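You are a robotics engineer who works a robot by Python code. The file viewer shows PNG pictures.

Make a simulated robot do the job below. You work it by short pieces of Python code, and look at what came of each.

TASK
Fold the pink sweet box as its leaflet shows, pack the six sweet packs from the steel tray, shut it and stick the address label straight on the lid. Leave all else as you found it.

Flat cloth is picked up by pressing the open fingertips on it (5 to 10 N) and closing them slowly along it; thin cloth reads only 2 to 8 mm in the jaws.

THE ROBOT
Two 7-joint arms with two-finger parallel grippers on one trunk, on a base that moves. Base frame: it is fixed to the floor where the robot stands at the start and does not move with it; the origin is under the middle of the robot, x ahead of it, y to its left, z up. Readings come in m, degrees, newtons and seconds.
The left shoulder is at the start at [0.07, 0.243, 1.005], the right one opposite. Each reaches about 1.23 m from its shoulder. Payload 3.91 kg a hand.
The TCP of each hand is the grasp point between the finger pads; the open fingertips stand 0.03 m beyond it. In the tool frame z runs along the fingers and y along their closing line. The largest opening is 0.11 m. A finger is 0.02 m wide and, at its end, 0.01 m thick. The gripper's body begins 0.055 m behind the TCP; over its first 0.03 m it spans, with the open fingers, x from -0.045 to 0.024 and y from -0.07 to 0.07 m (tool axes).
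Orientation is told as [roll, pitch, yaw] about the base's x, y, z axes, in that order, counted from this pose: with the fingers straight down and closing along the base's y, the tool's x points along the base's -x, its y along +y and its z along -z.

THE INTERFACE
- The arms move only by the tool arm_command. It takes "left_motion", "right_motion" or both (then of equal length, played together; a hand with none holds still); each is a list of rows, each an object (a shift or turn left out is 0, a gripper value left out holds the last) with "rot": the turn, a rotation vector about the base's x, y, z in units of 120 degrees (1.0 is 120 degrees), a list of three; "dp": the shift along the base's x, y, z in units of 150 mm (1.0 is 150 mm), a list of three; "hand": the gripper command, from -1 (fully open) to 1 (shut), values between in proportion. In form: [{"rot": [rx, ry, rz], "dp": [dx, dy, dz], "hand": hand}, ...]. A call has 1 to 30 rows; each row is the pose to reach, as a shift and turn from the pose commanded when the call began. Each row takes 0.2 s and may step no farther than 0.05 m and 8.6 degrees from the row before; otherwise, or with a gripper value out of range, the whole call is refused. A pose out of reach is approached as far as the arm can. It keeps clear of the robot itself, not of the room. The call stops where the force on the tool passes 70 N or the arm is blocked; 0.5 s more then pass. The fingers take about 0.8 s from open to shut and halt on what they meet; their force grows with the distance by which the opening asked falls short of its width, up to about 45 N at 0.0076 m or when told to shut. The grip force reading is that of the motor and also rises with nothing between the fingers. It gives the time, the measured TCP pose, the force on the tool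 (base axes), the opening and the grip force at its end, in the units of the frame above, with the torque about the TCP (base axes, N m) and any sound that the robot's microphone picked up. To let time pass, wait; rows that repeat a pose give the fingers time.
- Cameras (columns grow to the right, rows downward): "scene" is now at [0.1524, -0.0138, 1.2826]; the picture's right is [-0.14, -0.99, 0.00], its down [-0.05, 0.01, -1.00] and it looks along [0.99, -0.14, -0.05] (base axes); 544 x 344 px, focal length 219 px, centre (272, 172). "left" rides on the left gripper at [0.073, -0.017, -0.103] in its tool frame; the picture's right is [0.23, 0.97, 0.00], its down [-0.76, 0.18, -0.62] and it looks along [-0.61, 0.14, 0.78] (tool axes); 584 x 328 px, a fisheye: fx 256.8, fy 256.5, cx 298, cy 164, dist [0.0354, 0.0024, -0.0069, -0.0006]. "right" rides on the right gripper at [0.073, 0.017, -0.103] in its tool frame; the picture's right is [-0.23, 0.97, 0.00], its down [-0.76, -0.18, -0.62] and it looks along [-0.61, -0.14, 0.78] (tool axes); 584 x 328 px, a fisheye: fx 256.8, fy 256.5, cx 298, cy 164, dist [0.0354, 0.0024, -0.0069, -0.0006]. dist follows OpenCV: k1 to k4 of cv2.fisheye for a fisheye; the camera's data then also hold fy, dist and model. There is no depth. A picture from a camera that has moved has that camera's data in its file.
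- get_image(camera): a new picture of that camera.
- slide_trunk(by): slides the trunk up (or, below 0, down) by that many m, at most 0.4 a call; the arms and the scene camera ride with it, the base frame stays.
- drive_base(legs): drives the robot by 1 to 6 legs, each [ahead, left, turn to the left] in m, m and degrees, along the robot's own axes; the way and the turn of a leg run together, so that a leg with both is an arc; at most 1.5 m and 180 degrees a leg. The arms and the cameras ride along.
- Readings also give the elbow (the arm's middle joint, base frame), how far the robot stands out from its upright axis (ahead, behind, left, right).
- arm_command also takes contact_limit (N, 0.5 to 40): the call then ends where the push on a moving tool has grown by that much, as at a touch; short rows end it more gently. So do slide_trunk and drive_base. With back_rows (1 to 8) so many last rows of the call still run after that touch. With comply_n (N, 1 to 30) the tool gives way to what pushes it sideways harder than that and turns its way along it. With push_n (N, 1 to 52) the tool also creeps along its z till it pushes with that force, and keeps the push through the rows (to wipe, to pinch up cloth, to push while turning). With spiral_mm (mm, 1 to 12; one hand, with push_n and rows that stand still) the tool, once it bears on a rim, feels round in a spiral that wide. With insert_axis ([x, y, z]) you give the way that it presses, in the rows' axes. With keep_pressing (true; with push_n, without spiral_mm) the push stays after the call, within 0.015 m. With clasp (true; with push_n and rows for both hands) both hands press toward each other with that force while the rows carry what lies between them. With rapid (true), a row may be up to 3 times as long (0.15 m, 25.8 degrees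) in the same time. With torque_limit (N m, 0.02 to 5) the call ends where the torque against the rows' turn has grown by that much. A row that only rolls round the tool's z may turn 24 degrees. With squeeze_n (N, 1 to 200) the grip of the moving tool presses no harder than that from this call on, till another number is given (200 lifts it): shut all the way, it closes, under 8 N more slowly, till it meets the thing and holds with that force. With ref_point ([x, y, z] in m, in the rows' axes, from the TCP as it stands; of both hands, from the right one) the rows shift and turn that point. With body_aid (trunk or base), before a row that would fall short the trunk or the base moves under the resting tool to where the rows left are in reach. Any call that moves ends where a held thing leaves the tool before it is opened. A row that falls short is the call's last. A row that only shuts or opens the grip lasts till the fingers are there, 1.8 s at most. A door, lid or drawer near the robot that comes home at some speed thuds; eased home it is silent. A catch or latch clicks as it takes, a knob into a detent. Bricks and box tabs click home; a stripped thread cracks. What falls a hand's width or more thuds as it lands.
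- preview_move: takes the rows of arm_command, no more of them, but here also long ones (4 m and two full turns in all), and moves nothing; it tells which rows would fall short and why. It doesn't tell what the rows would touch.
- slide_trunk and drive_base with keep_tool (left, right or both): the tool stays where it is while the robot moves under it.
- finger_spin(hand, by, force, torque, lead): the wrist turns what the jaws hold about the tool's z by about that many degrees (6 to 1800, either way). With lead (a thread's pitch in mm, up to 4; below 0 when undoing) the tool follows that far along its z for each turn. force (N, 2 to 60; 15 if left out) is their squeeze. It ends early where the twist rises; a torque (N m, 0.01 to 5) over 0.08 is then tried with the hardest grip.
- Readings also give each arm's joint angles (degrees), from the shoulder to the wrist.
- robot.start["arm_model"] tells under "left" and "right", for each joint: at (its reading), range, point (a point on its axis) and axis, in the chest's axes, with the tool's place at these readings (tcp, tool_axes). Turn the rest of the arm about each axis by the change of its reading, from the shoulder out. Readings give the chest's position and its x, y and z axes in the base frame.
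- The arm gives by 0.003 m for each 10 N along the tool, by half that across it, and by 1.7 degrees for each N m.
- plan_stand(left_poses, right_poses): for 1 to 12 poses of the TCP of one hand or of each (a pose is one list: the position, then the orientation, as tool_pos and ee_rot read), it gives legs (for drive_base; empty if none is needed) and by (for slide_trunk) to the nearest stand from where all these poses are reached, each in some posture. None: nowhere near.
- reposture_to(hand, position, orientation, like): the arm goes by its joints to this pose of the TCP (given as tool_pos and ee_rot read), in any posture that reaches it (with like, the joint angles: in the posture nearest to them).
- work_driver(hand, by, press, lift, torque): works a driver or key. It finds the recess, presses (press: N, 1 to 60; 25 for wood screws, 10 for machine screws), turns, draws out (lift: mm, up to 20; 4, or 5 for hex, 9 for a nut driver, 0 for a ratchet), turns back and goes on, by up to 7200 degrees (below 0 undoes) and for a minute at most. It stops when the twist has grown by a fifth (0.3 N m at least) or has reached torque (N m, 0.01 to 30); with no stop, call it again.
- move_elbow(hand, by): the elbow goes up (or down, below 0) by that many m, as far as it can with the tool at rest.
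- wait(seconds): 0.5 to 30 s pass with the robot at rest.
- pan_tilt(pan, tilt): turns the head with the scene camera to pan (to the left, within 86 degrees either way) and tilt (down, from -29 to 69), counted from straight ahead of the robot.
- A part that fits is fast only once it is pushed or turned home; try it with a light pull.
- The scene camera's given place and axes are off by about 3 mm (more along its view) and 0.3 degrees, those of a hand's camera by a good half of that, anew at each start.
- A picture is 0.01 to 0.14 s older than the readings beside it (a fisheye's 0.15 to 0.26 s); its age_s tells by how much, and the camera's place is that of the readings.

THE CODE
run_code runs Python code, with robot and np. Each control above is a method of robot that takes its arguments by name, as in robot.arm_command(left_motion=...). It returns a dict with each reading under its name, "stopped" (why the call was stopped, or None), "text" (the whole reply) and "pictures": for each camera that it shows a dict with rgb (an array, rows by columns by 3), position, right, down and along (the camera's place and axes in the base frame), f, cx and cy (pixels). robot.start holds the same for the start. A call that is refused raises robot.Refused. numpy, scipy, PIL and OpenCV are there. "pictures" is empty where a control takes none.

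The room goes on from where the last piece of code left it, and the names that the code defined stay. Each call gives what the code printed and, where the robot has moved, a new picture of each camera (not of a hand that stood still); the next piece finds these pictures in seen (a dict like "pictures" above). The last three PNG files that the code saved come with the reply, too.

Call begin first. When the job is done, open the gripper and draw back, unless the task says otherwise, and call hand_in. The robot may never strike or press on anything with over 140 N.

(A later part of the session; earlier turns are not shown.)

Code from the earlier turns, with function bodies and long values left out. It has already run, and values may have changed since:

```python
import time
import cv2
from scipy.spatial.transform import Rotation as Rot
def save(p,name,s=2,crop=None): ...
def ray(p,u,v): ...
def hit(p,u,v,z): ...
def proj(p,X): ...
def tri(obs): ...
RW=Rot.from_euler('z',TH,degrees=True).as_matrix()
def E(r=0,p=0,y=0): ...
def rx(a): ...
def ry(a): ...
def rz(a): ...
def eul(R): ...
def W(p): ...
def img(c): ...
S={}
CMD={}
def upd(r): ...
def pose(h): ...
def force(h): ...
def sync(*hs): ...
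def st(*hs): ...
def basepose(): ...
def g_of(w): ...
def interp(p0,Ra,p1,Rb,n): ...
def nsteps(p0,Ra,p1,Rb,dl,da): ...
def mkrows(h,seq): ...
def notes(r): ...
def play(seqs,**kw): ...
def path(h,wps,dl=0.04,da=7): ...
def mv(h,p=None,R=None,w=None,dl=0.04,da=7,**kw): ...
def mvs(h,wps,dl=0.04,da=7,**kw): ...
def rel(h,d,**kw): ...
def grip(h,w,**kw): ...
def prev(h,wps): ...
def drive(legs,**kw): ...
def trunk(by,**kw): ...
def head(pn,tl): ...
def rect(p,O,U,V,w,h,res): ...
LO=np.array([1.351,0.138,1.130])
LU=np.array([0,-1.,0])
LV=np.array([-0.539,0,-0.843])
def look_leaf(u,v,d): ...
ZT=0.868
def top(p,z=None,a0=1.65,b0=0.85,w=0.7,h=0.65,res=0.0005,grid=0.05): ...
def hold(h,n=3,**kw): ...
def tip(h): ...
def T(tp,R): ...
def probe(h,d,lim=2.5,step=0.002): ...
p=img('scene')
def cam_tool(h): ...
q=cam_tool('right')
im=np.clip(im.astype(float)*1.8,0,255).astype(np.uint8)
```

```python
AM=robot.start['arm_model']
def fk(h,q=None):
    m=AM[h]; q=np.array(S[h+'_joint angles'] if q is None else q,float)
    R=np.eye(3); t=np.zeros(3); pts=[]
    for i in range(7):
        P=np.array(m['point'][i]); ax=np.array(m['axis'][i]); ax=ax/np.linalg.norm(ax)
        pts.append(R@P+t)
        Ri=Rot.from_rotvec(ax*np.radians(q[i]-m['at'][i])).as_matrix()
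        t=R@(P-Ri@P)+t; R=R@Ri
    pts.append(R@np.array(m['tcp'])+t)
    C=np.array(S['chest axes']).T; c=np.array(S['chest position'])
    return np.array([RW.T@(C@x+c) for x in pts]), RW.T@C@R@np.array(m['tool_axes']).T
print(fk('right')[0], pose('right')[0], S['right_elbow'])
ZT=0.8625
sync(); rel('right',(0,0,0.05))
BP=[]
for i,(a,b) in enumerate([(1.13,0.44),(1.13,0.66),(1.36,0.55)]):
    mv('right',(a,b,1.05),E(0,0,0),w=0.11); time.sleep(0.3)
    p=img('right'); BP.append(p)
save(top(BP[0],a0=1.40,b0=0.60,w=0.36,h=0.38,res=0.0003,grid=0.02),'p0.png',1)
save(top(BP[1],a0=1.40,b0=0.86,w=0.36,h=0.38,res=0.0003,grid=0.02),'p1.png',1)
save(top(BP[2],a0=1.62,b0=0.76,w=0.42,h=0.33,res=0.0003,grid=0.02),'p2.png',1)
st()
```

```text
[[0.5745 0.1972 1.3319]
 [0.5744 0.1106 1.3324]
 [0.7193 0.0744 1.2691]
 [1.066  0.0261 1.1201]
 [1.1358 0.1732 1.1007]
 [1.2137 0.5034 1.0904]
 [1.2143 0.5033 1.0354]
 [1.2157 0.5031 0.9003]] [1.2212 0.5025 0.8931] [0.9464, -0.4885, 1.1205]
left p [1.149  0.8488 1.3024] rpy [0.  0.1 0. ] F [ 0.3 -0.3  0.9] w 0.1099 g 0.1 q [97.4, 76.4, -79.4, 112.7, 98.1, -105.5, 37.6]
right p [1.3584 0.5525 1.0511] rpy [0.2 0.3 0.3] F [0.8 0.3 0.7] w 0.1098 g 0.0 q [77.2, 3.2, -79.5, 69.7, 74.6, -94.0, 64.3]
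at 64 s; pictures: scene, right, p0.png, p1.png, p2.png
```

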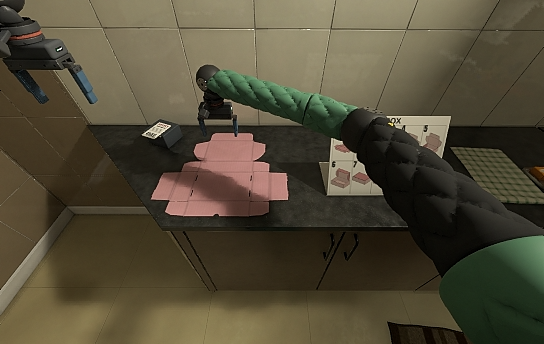

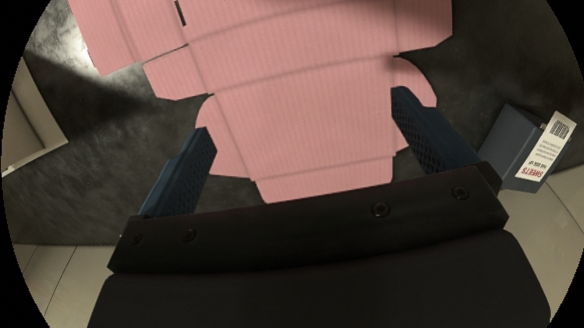

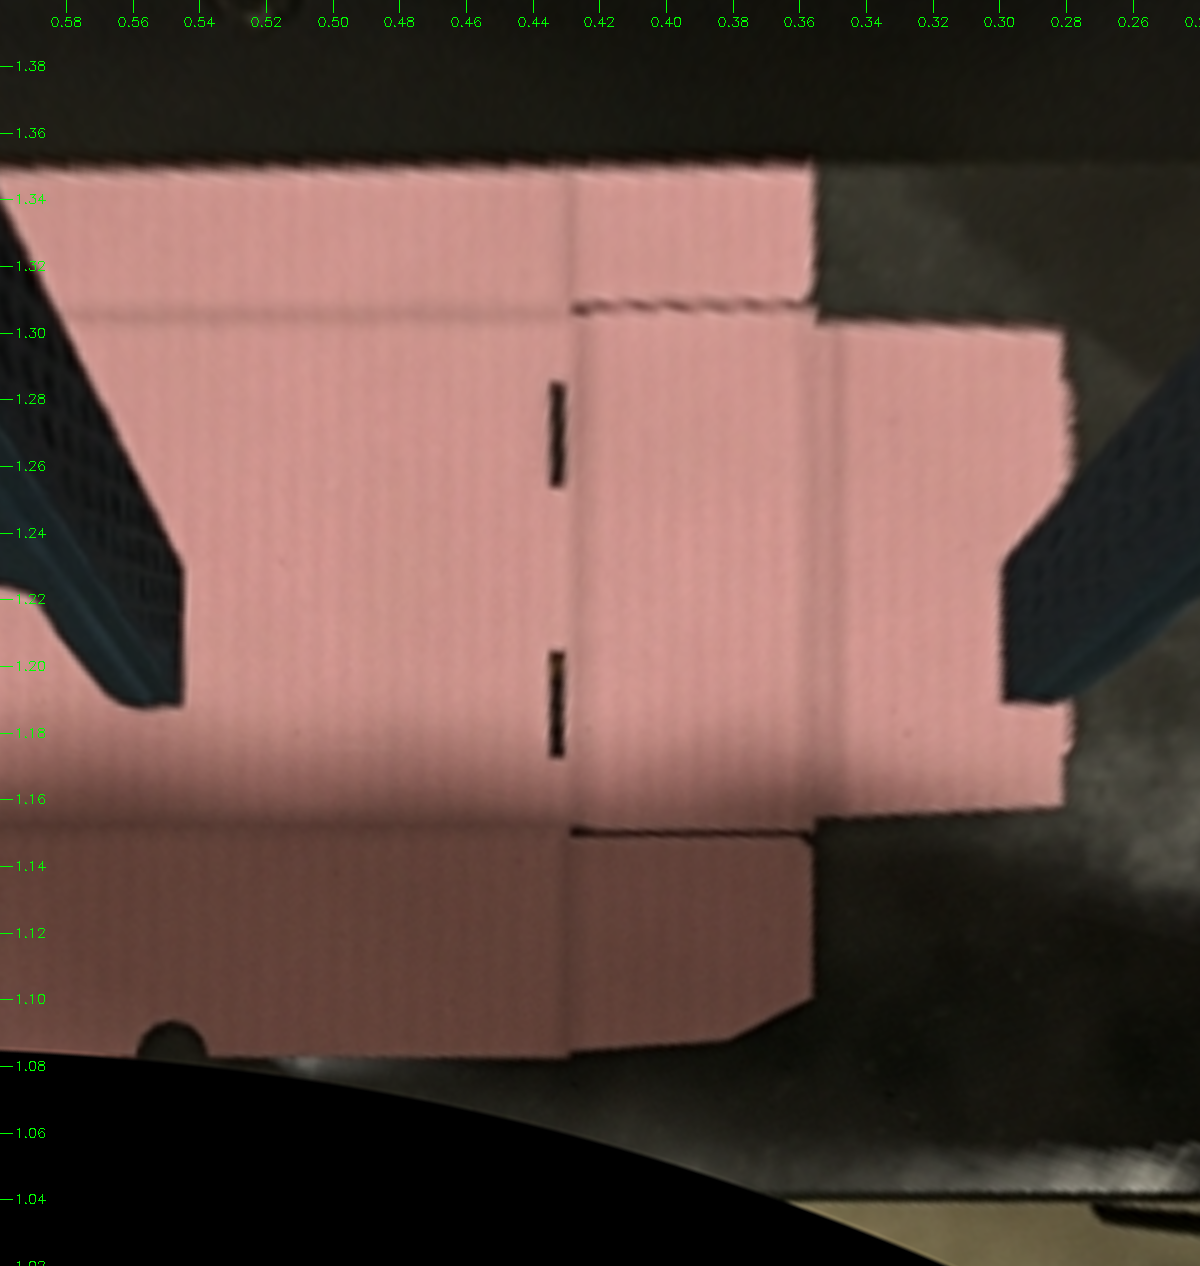

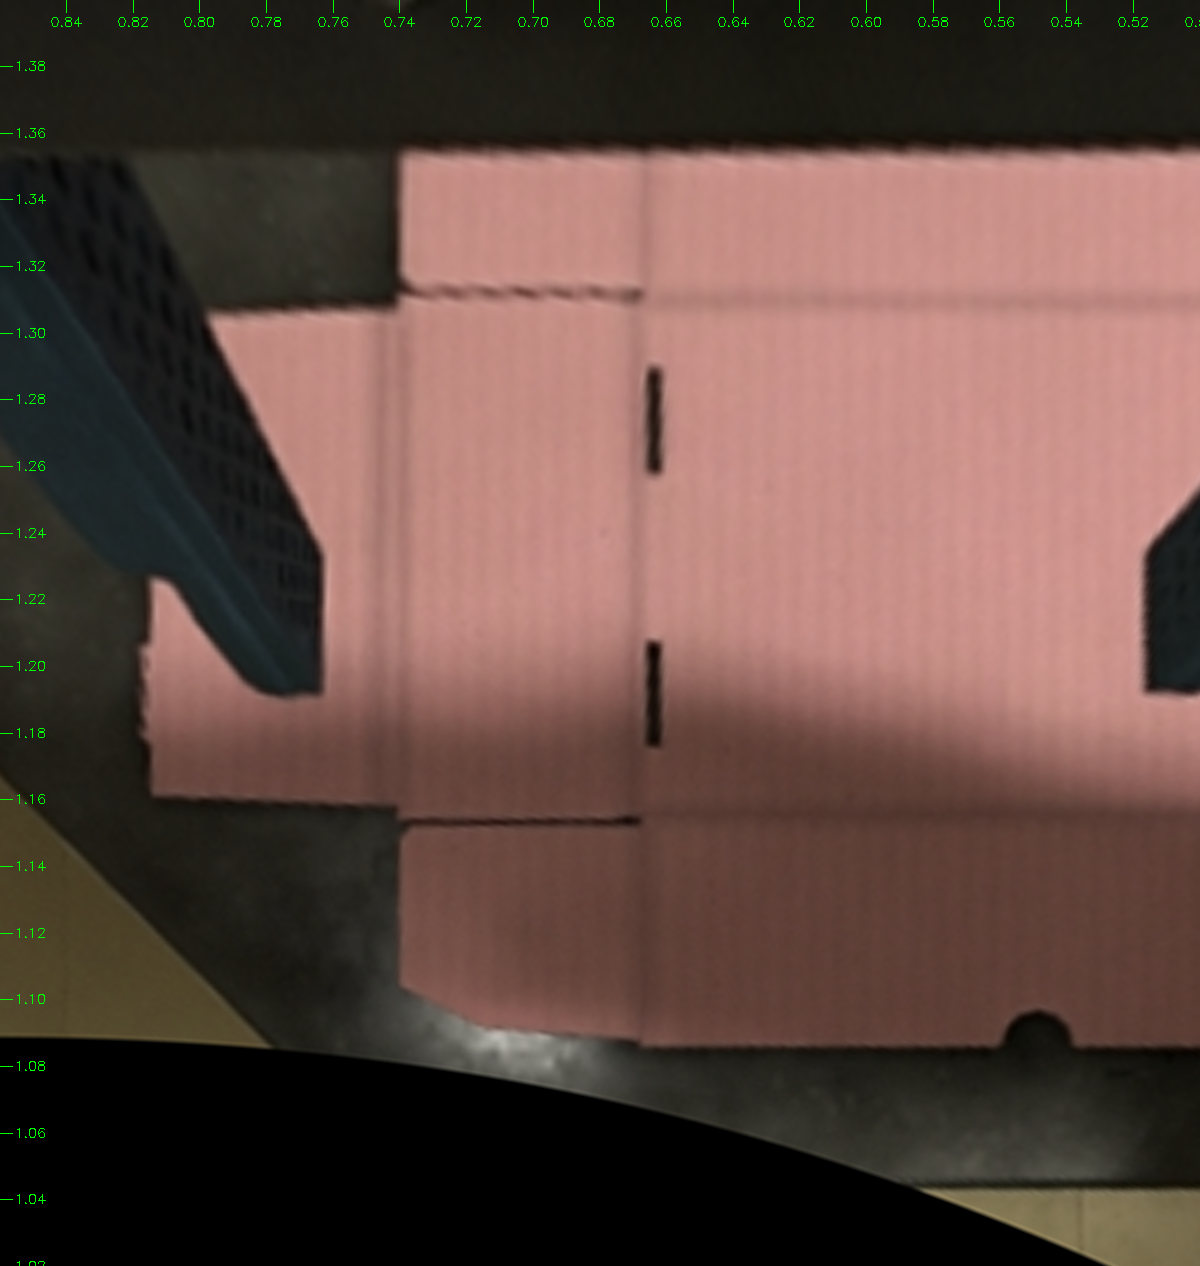

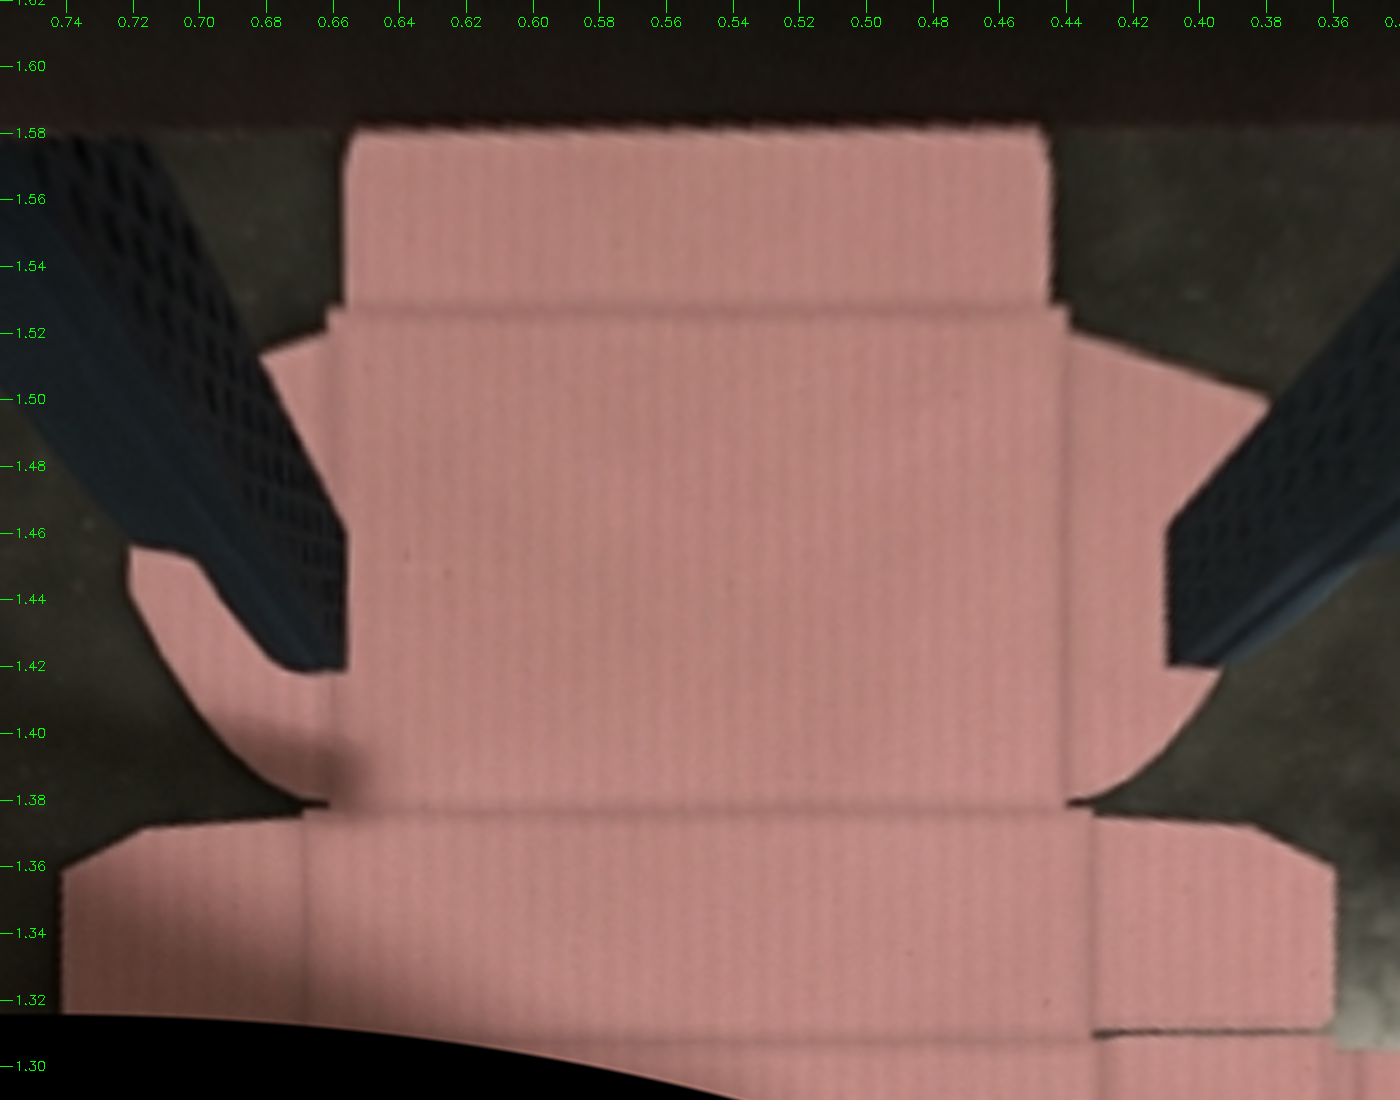

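```python
HX,HY=0.0765,0.1215
def PN():
    P={}
    P['base']=(None,None,None,[(-HX,-HY),(-HX,HY),(HX,HY),(HX,-HY)])
    P['front']=('base',(-HX,0),(-1,0),[(-HX,-.1185),(-HX-.070,-.1185),(-HX-.070,.1185),(-HX,.1185)])
    P['back']=('base',(HX,0),(1,0),[(HX,-.1185),(HX+.069,-.1185),(HX+.069,.1185),(HX,.1185)])
    L=HX+.069
    P['lid']=('back',(L,0),(1,0),[(L,-.1095),(L+.150,-.1095),(L+.150,.1095),(L,.1095)])
    K=L+.150
    P['tuck']=('lid',(K,0),(1,0),[(K,-.106),(K+.048,-.106),(K+.059,-.101),(K+.064,-.09),(K+.064,.09),(K+.059,.101),(K+.048,.106),(K,.106)])
    for s,n in ((1,'L'),(-1,'R')):
        for sx,w in ((-1,'front'),(1,'back')):
            P['ear'+w[0].upper()+n]=(w,(0,s*.1185),(0,s),[(sx*(HX+.003),s*.1185),(sx*(HX+.003),s*.1915),(sx*(HX+.052),s*.1915),(sx*(HX+.064),s*.167),(sx*(HX+.068),s*.1185)])
        P['side'+n]=('base',(0,s*HY),(0,s),[(-.078,s*HY),(-.078,s*(HY+.069)),(.078,s*(HY+.069)),(.078,s*HY)])
        P['spine'+n]=('side'+n,(0,s*(HY+.069)),(0,s),[(-.074,s*(HY+.069)),(-.074,s*(HY+.078)),(.074,s*(HY+.078)),(.074,s*(HY+.069))])
        P['inner'+n]=('spine'+n,(0,s*(HY+.078)),(0,s),[(-.074,s*(HY+.078)),(-.0715,s*(HY+.145)),(.0715,s*(HY+.145)),(.074,s*(HY+.078))])
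        P['dust'+n]=('lid',(0,s*.1095),(0,s),[(L+.003,s*.1095),(L+.007,s*.126),(L+.018,s*.141),(L+.04,s*.158),(L+.066,s*.1705),(L+.122,s*.1705),(L+.143,s*.1095)])
    return P
PAN=PN()
BOX={'c':np.array([1.2315,0.5485,0.8625]),'yaw':0.0,'ang':{}}
def ptf(n,B=None):
    B=B or BOX
    par,o,d,_=PAN[n]
    if par is None: return rz(B['yaw'])@B.get('tilt',np.eye(3)),np.array(B['c'],float)
    Rp,tp=ptf(par,B); o=np.array([*o,0.]); d=np.array([*d,0.])
    Rr=Rot.from_rotvec(np.cross(d,[0,0,1.])*np.radians(B['ang'].get(n,0))).as_matrix()
    return Rp@Rr, Rp@(o-Rr@o)+tp
def ppts(n,B=None):
    R,t=ptf(n,B); return np.array([R@np.array([x,y,0])+t for x,y in PAN[n][3]])
def bw(x,y,z=0): return BOX['c']+rz(BOX['yaw'])@np.array([x,y,z])
def bR(R): return rz(BOX['yaw'])@R
def over(p,s=2.5,crop=None,B=None,gain=1.0,names=None,flip=False):
    a=p['rgb']; x0,y0=0,0
    if crop: x0,y0=crop[:2]; a=a[crop[1]:crop[3],crop[0]:crop[2]]
    im=cv2.resize(np.clip(a*float(gain),0,255).astype(np.uint8),None,fx=s,fy=s,interpolation=cv2.INTER_CUBIC)
    for n in (PAN if names is None else names):
        P=ppts(n,B); pts=[]
        for i in range(len(P)):
            pts+=[P[i]+(P[(i+1)%len(P)]-P[i])*k/8 for k in range(8)]
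        q=((proj(p,np.array(pts))-[x0,y0]+.5)*s*16).astype(np.int32)
        cv2.polylines(im,[q],True,(0,255,0),1,cv2.LINE_AA,4)
    return np.ascontiguousarray(im[::-1,::-1]) if flip else im
def seg_d(P0,P1,pts):
    d=P1-P0; t=np.clip((pts-P0)@d/(d@d),0,1); return np.linalg.norm(pts-(P0+t[:,None]*d),axis=1).min()
LEAF=np.array([LO+u*LU+v*LV for u in np.linspace(0,.43,15) for v in np.linspace(0,.315,12)])
def leafclear(h='right'):
    P,_=fk(h); return round(min(seg_d(P[i],P[i+1],LEAF) for i in (2,3,4,5,6)),3)
sync()
play({'right':path('right',[((1.05,0.40,1.1),E(0,0,0))])})
prev('left',[(T(bw(0.03,0,0.05),E(0,0,-90)),E(0,0,-90))])
prev('left',[(T(bw(0.03,0,0.05),E(0,0,0)),E(0,0,0))])
mvs('left',[((1.27,0.62,1.1),E(),0.0),(T(bw(0.04,0.0,0.015),E()),E())])
sync(); st()
probe('left',(0,0,-0.025))
save(over(img('left')),'a.png',1);save(over(img('right')),'b.png',1)
```

```text
every row is in reach
every row is in reach
left p [1.2708 0.548  0.9092] rpy [-0.  -0.1  0. ] F [ 0.5 -0.2 -0.6] w 0.0 g 34.6 q [73.4, 44.2, -92.3, 100.2, 75.0, -78.4, 57.9]
right p [1.0495 0.3961 1.0986] rpy [-0.1 -0.1 -0.3] F [ 1.  -0.5 -0.1] w 0.1098 g 0.1 q [76.2, 25.8, -81.0, 124.7, 80.6, -99.5, 97.2]
STOPPED stopped in row 9 (left hand): the force on the tool changed by as much as was asked; the commanded pose now lies on the row's line, as far along as the tool got
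tip [1.2734 0.5462 0.8628] F [-0.5707  1.0556  0.2   ]
at 74 s; pictures: scene, right, left, a.png, b.png
```

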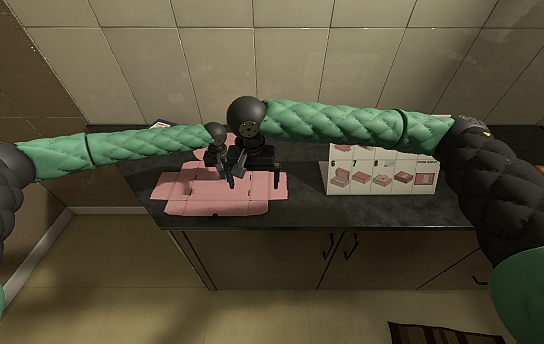

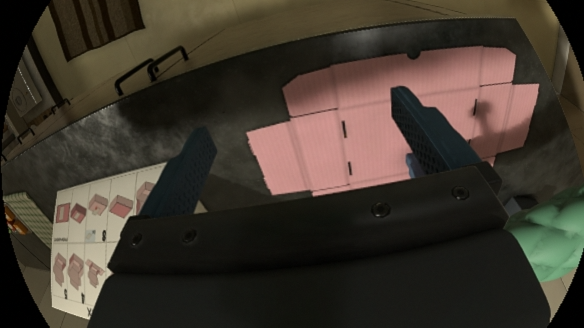

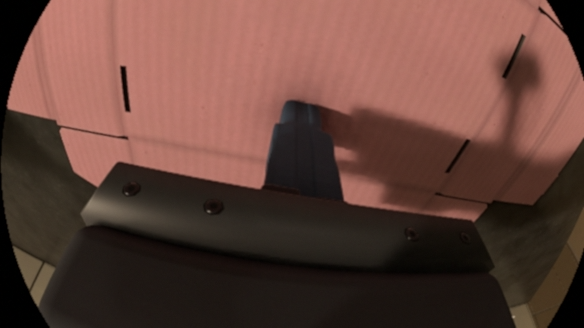

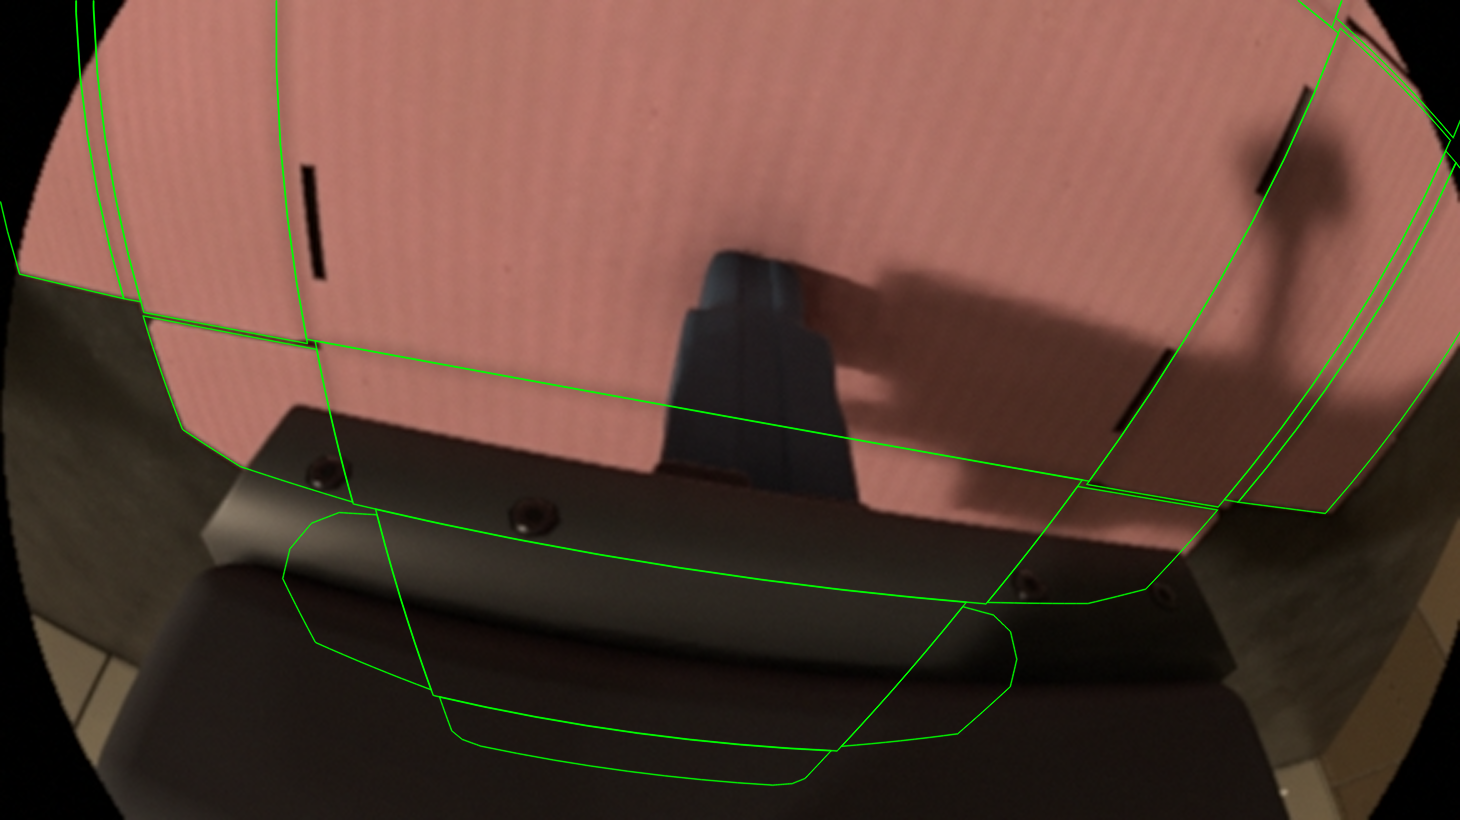

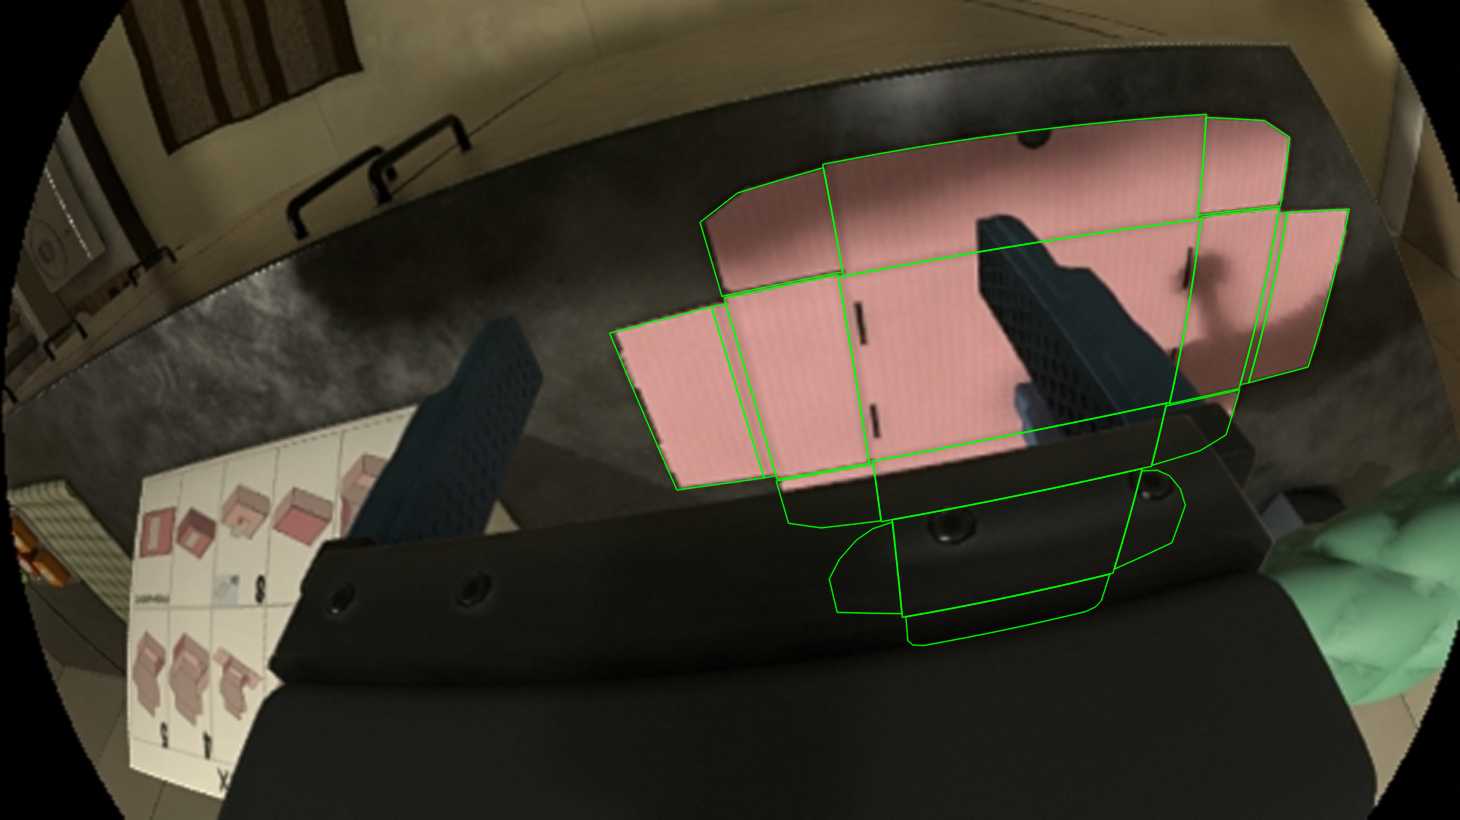

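```python
def lowoff(R,w=0.0):
    # height of tip centre above lowest fingertip corner
    c=[R@np.array([x,y,0]) for x in (-.01,.01) for y in (-w/2-.008,w/2+.008)]
    return -min(k[2] for k in c)
def press(h,xy,R,N=12,w=0.0,z=None,d=0.012):
    z=BOX['c'][2] if z is None else z
    tp=np.array([xy[0],xy[1],z+lowoff(R,w)+d])
    mv(h,T(tp,R),R,w=w); hold(h,2); sync(h)
    mv(h,T(tp,R),R)
    r=rel(h,(0,0,-d-0.008),dl=0.002,contact_limit=2.5); hold(h,3)
    print('touch',tip(h),'low',tip(h)[2]-lowoff(R,w),force(h))
    for i in range(4):
        f=force(h)[2]
        if f>N-1.5: break
        rel(h,(0,0,-min(0.004,(N-f)*0.00025))); hold(h,4)
    print('press',tip(h),force(h))
rel('left',(0,0,0.02))
press('left',bw(0.045,-0.03),E(0,20,0),N=15)
Rp=E(0,2,0)
mv('right',T(bw(-0.165,-0.03,0.06),Rp),Rp,w=0.0)
press('right',bw(-0.165,-0.03),Rp,N=2,z=0.8605)
st()
save(over(img('right'),flip=True,gain=1.3),'b.png',1)
```

```text
STOPPED stopped in row 7 (left hand): the force on the tool changed by as much as was asked; the commanded pose now lies on the row's line, as far along as the tool got
touch [1.2746 0.5185 0.8669] low 0.8634891916910364 [-1.5501 -0.4971 -0.2   ]
press [1.2747 0.5185 0.8664] [-3.6429  3.3733 14.4   ]
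STOPPED stopped in row 8 (right hand): the force on the tool changed by as much as was asked; the commanded pose now lies on the row's line, as far along as the tool got
touch [1.069  0.5172 0.861 ] low 0.8606679095612103 [0.0808 0.2711 1.    ]
press [1.069  0.5172 0.861 ] [0.0808 0.2711 1.    ]
left p [1.2849 0.5184 0.8938] rpy [ 0.  20.4 -0.2] F [-0.  -0.6  1.8] w 0.0 g 34.6 q [73.5, 36.0, -92.2, 86.3, 92.5, -90.1, 50.3]
right p [1.07   0.5174 0.891 ] rpy [-0.3  1.9 -0.2] F [0.1 0.3 1. ] w 0.0 g 34.9 q [65.5, 13.1, -91.9, 105.6, 66.4, -89.6, 93.1]
at 90 s; pictures: scene, right, left, b.png
```

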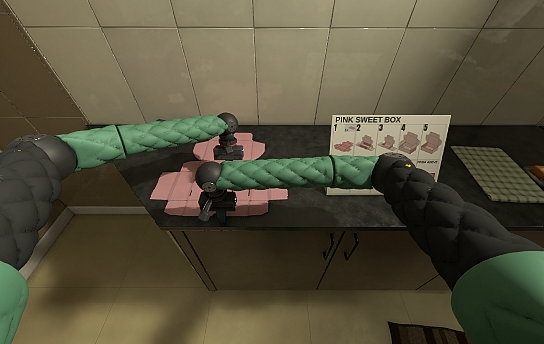

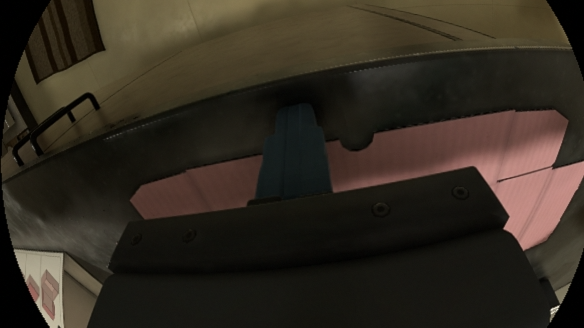

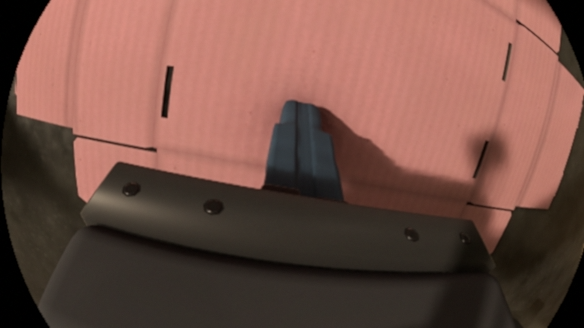

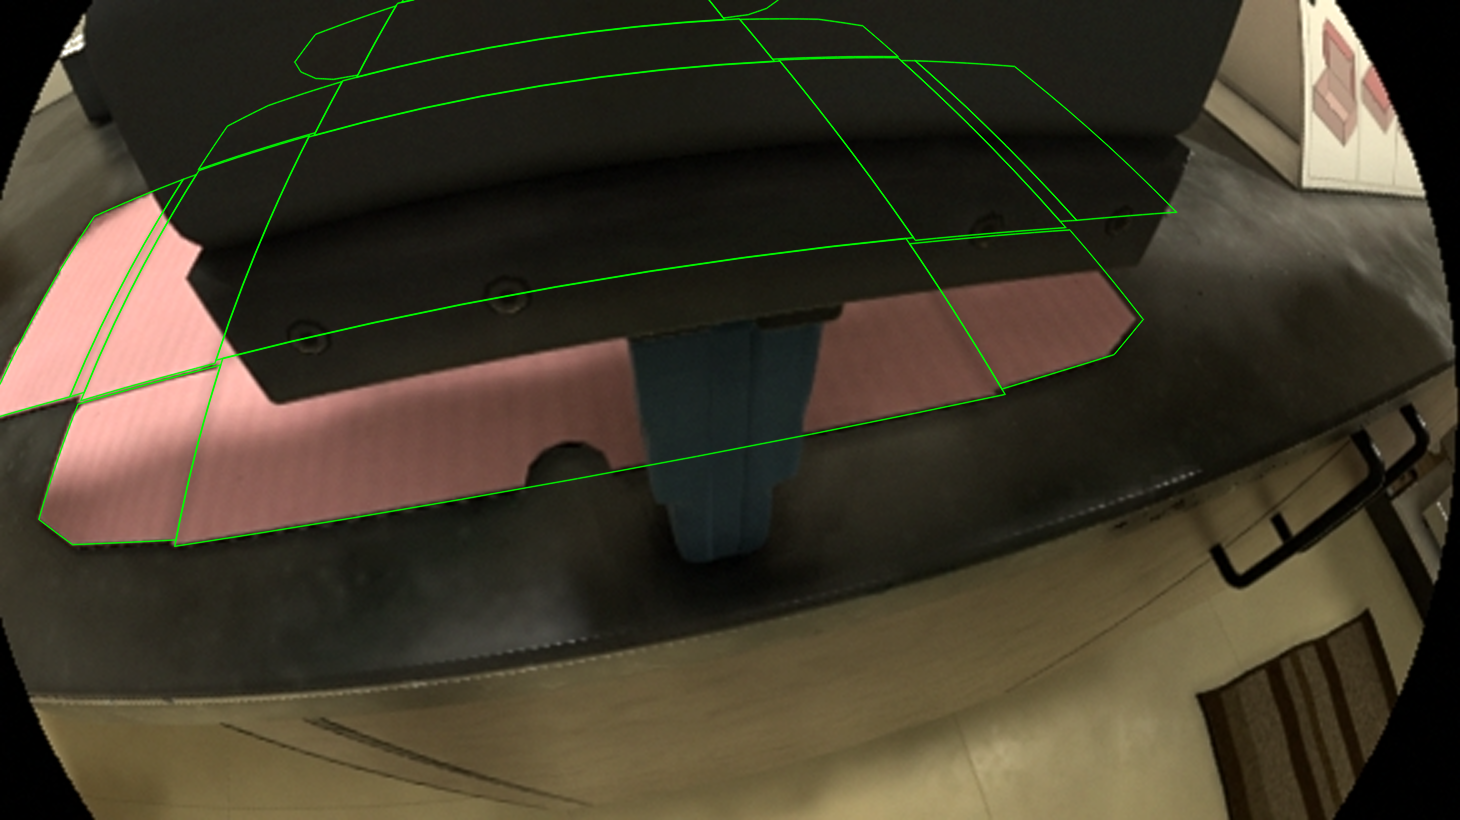

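```python
try:
    r=hold('left',6,push_n=15,keep_pressing=True,insert_axis=[0,0,-1])
except robot.Refused as e:
    print('REF',e)
st('left')
hold('right',4); st()
for i in range(10):
    rel('right',(0.0012,0,0)); hold('right',3)
    print(i,tip('right'),np.round(force('right'),1),np.round(force('left'),1))
    if force('right')[0]<-5: break
save(over(img('right'),flip=True,gain=1.3),'b.png',1)
```

```text
left p [1.285  0.5185 0.8935] rpy [-0.  20.7 -0.1] F [-4.4 -1.  14.9] w 0.0 g 35.0 q [73.4, 35.8, -92.1, 85.7, 92.7, -90.3, 49.9]
left p [1.285  0.5185 0.8935] rpy [ 0.1 20.7 -0.1] F [-4.  -0.8 15. ] w 0.0 g 34.8 q [73.4, 35.8, -92.1, 85.7, 92.8, -90.3, 49.9]
right p [1.0695 0.5174 0.891 ] rpy [-0.4  2.  -0.1] F [-0.9  0.1  1.2] w 0.0 g 34.4 q [65.5, 13.0, -91.9, 105.3, 66.5, -89.5, 92.9]
0 [1.0717 0.5191 0.8599] [-0.3 -0.9  0.8] [-3.9  0.3 15.6]
1 [1.0727 0.5185 0.8603] [-0.1  0.4  0.6] [-3.9 -0.4 15.1]
2 [1.0729 0.5182 0.8606] [-1.3  0.   1.6] [-4.3 -0.  14.3]
3 [1.0744 0.518  0.8605] [-1.  -1.2  1.8] [-5.1 -0.5 15.2]
4 [1.0757 0.5184 0.8608] [-1.9  0.6  1.8] [-4.  -2.1 14.4]
5 [1.0776 0.5182 0.8597] [-0.6 -0.1  1.1] [-5.7 -0.  14.9]
6 [1.0779 0.5184 0.8599] [-2.6  0.2 -0.3] [-3.3  0.  15.4]
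7 [1.0797 0.5185 0.8605] [-5.3 -1.4  1.2] [-2.7 -0.5 14.6]
at 102 s; pictures: scene, right, b.png
```

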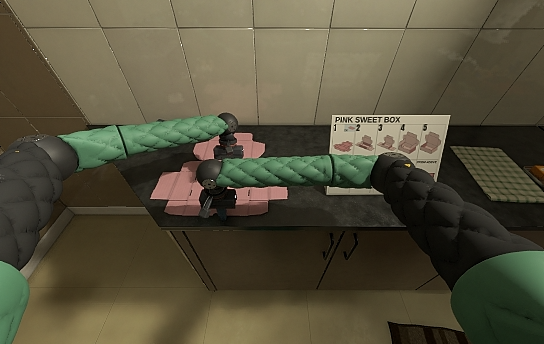

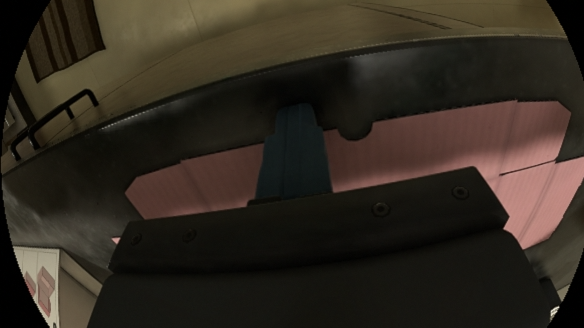

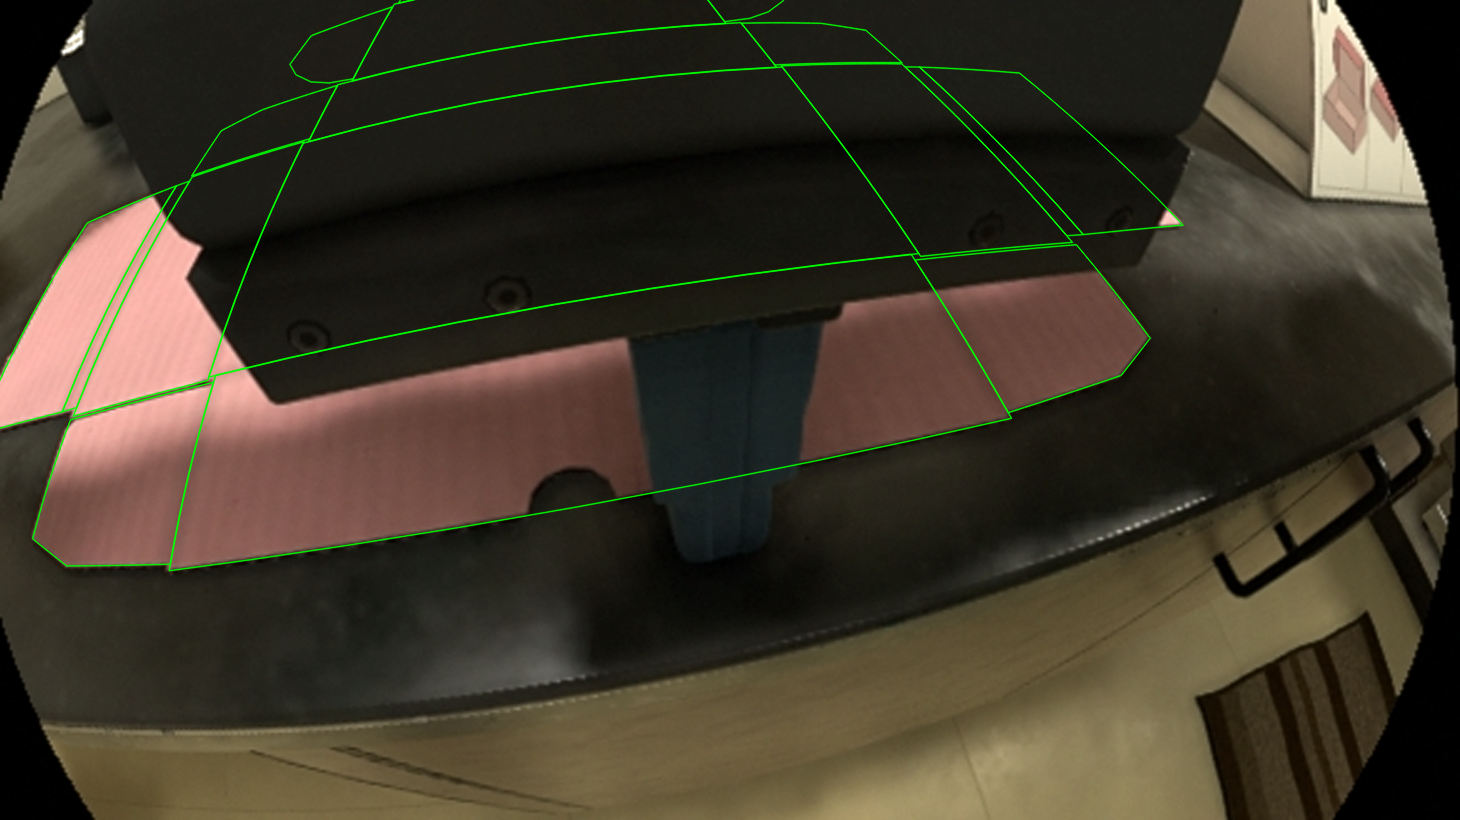

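```python
P0=CMD['right'][0].copy(); Rr=0.070
for th in (2,4,7,10,15,20):
    t=np.radians(th)
    mv('right',P0+np.array([Rr*(1-np.cos(t))+0.0005,0,Rr*np.sin(t)]),dl=0.002); hold('right',3)
    print(th,tip('right'),np.round(force('right'),1),np.round(force('left'),1))
    if abs(force('right')[0])>15: break
BOX['ang']['front']=20
save(over(img('right'),flip=True,gain=1.3),'b.png',1)
```

```text
2 [1.0798 0.5185 0.8602] [-5.5 -1.2  0. ] [-0.4 -0.3 13.4]
4 [1.0807 0.5194 0.8628] [-4.9 -0.  -1.2] [-0.9 -0.7 14.2]
7 [1.0836 0.5191 0.8695] [-0.3 -0.1 -0.1] [ 0.1 -1.4 14.1]
10 [1.0822 0.5178 0.8711] [0.3 0.1 1.9] [ 0.1 -0.3 13.1]
15 [1.0838 0.5192 0.8774] [ 0.7 -0.4 -0.1] [ 0.4  0.5 13.7]
20 [1.0848 0.5172 0.8835] [ 0.2  0.1 -0.4] [ 0.1 -0.5 13.8]
at 111 s; pictures: scene, right, b.png
```

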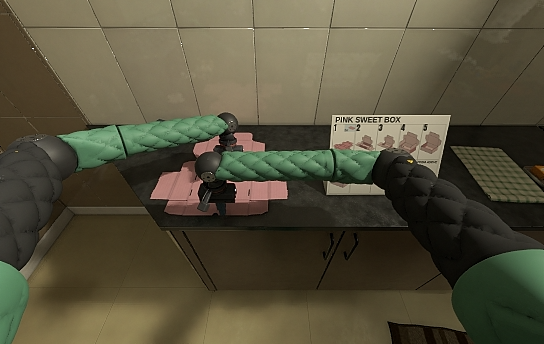

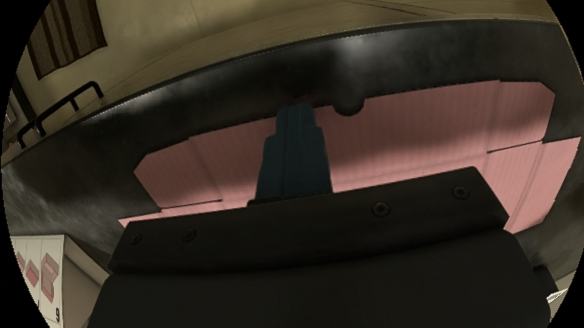

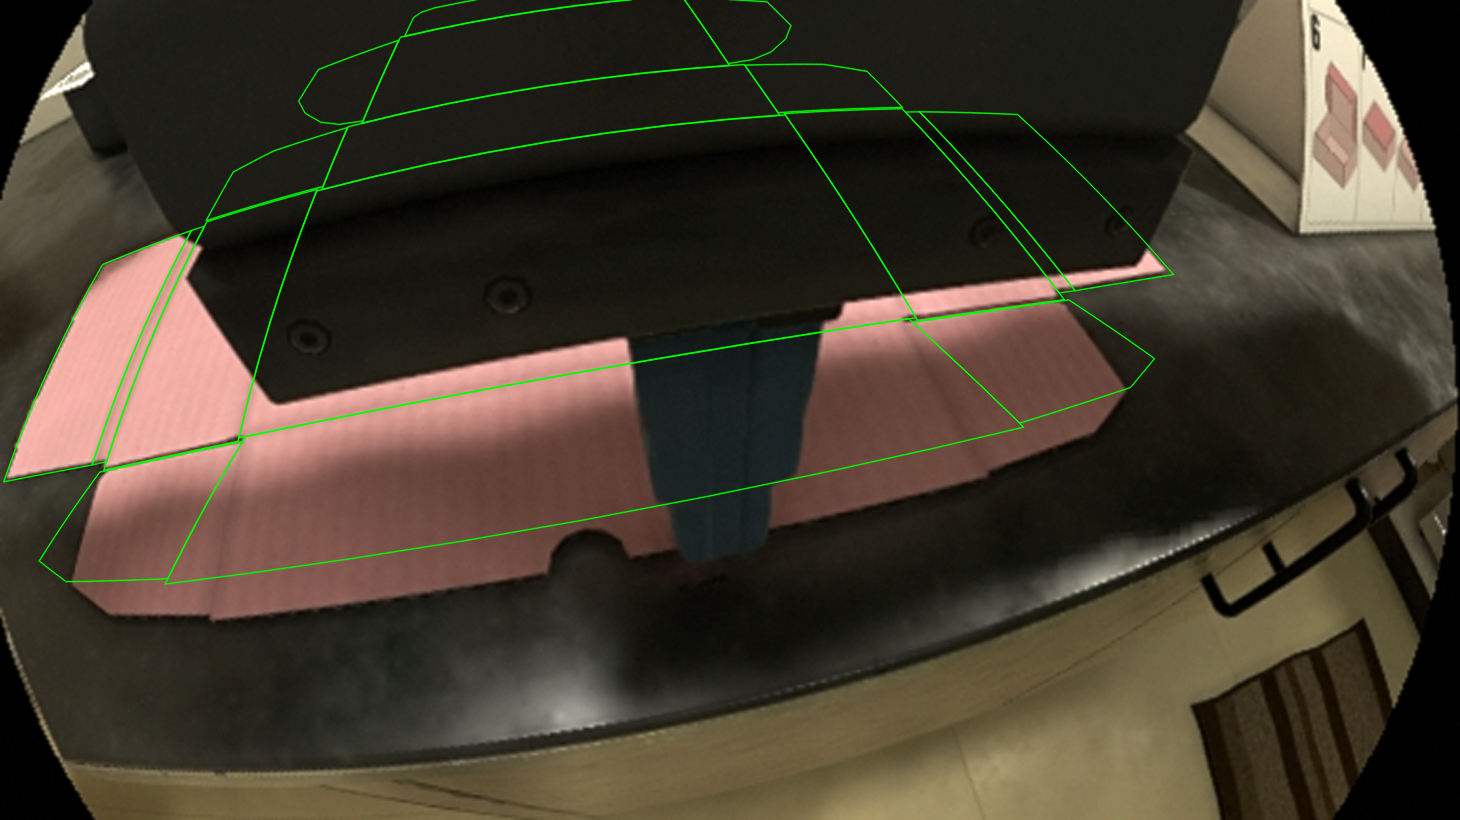

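```python
BOX['ang']={}
Rp=ry(-3)@E(0,0,90)
w=0.10
def padpt(R,w,s): return R@np.array([0,s*w/2,0.03])   # pad bottom edge relative to TCP
print(padpt(Rp,w,1))
rel('right',(-0.01,0,0.04))
tgt=bw(-0.1465-0.008,-0.03,0.012)
mv('right',tgt-padpt(Rp,w,1)+[0,0,0.03],Rp,w=w); hold('right',2); sync('right')
mv('right',tgt-padpt(Rp,w,1),Rp)
rel('right',(0,0,-0.02),dl=0.002,contact_limit=2.5); hold('right',3)
def pad(h,s): p,R=pose(h); return p+padpt(R,S[h+'_width'],s)
print(pad('right',1),force('right')); st()
save(over(img('right'),flip=True,gain=1.3),'b.png',1)
```

```text
[-0.0484  0.     -0.0326]
STOPPED stopped in row 9 (right hand): the force on the tool changed by as much as was asked; the commanded pose now lies on the row's line, as far along as the tool got
[1.0741 0.5203 0.8601] [-0.0072  0.2235  1.3   ]
left p [1.2861 0.5188 0.8944] rpy [ 0.2 20.3 -0. ] F [ 0.9  1.4 16.3] w 0.0 g 34.9 q [73.3, 35.8, -92.1, 85.8, 92.2, -90.1, 50.1]
right p [1.1225 0.5205 0.8925] rpy [-2.8 -0.1 90.3] F [-0.   0.2  1.3] w 0.0999 g 0.0 q [74.3, 12.1, -99.8, 101.5, 68.7, -80.5, 2.4]
at 119 s; pictures: scene, right, b.png
```

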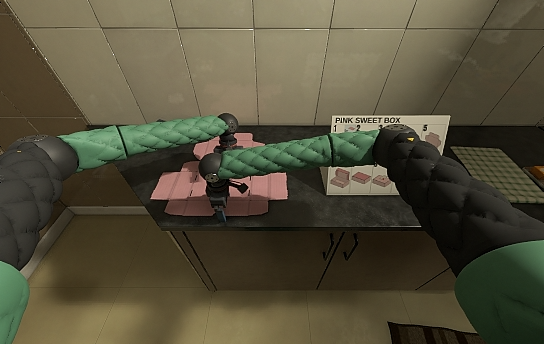

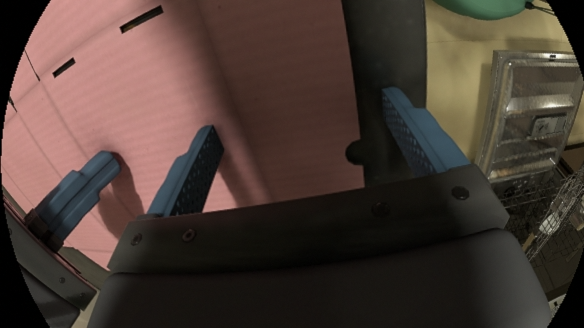

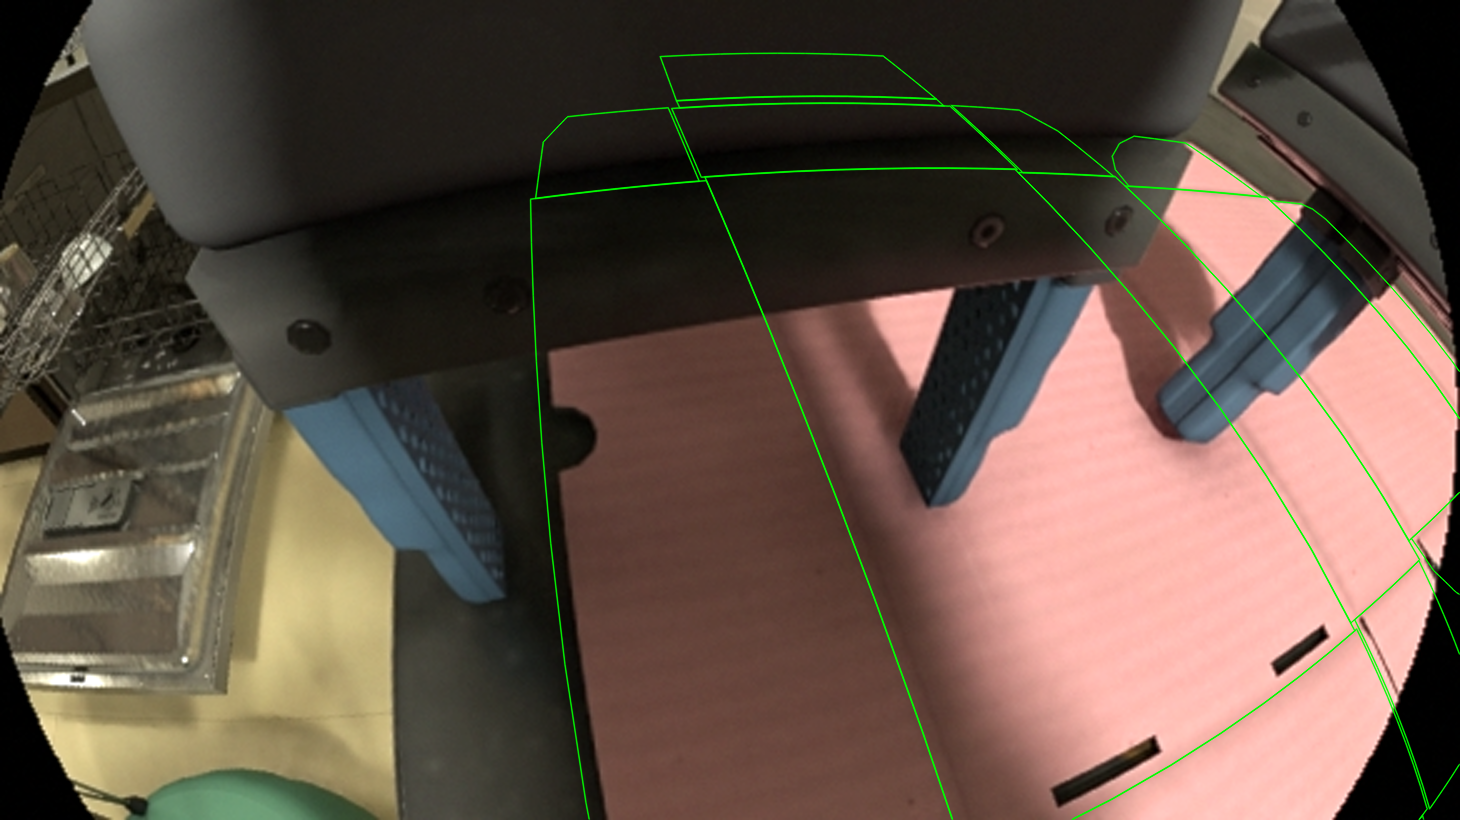

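```python
rel('right',(0.008,0,0),dl=0.003); hold('right',3)
for i in range(12):
    rel('right',(0.0012,0,0)); hold('right',3)
    print(i,pad('right',1),np.round(force('right'),1),np.round(force('left'),1))
    if force('right')[0]<-5: break
p=img('right'); save(over(p,flip=True,gain=1.5,s=6,crop=(300,40,480,190),names=[]),'a.png',1)
for dz in (0.002,0.002,0.002,0.002,0.003):
    rel('right',(0.0003,0,dz)); hold('right',3)
    print(pad('right',1),np.round(force('right'),1),np.round(force('left'),1))
p=img('right'); save(over(p,flip=True,gain=1.5,s=6,crop=(300,40,480,190),names=[]),'b.png',1)
```

```text
0 [1.0866 0.5198 0.8598] [-0.6 -0.2  0.4] [ 1.2  1.9 15.6]
1 [1.0866 0.5198 0.8598] [ 0.7 -0.7  1. ] [ 1.4  1.2 16.5]
2 [1.0872 0.5208 0.8608] [-1.3 -0.3  1.5] [ 1.4  2.3 16.2]
3 [1.0883 0.5207 0.8591] [-0.  -0.8  0.8] [ 0.9  1.6 16.3]
4 [1.09   0.5199 0.8608] [-0.1  0.8  1. ] [ 0.5  1.1 15.5]
5 [1.0906 0.5194 0.8602] [-3.6  0.6  0.7] [ 1.2  1.  15.9]
6 [1.0904 0.5194 0.8604] [-6.1  0.3 -0.4] [ 1.3  0.8 15.6]
[1.0905 0.52   0.8619] [-5.3  0.6 -0.7] [ 2.7  1.3 15.6]
[1.0902 0.5203 0.8661] [-7.  -0.9 -0.8] [ 1.7  2.2 16. ]
[1.0914 0.5198 0.8664] [-7.5  0.9 -0.7] [ 1.8  1.3 16.5]
[1.0917 0.5201 0.8689] [-7.3  1.4 -0.9] [ 3.7  1.3 15.1]
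[1.093  0.519  0.8714] [-6.1  0.9 -1.7] [ 1.7  2.2 16.4]
at 135 s; pictures: scene, right, a.png, b.png
```

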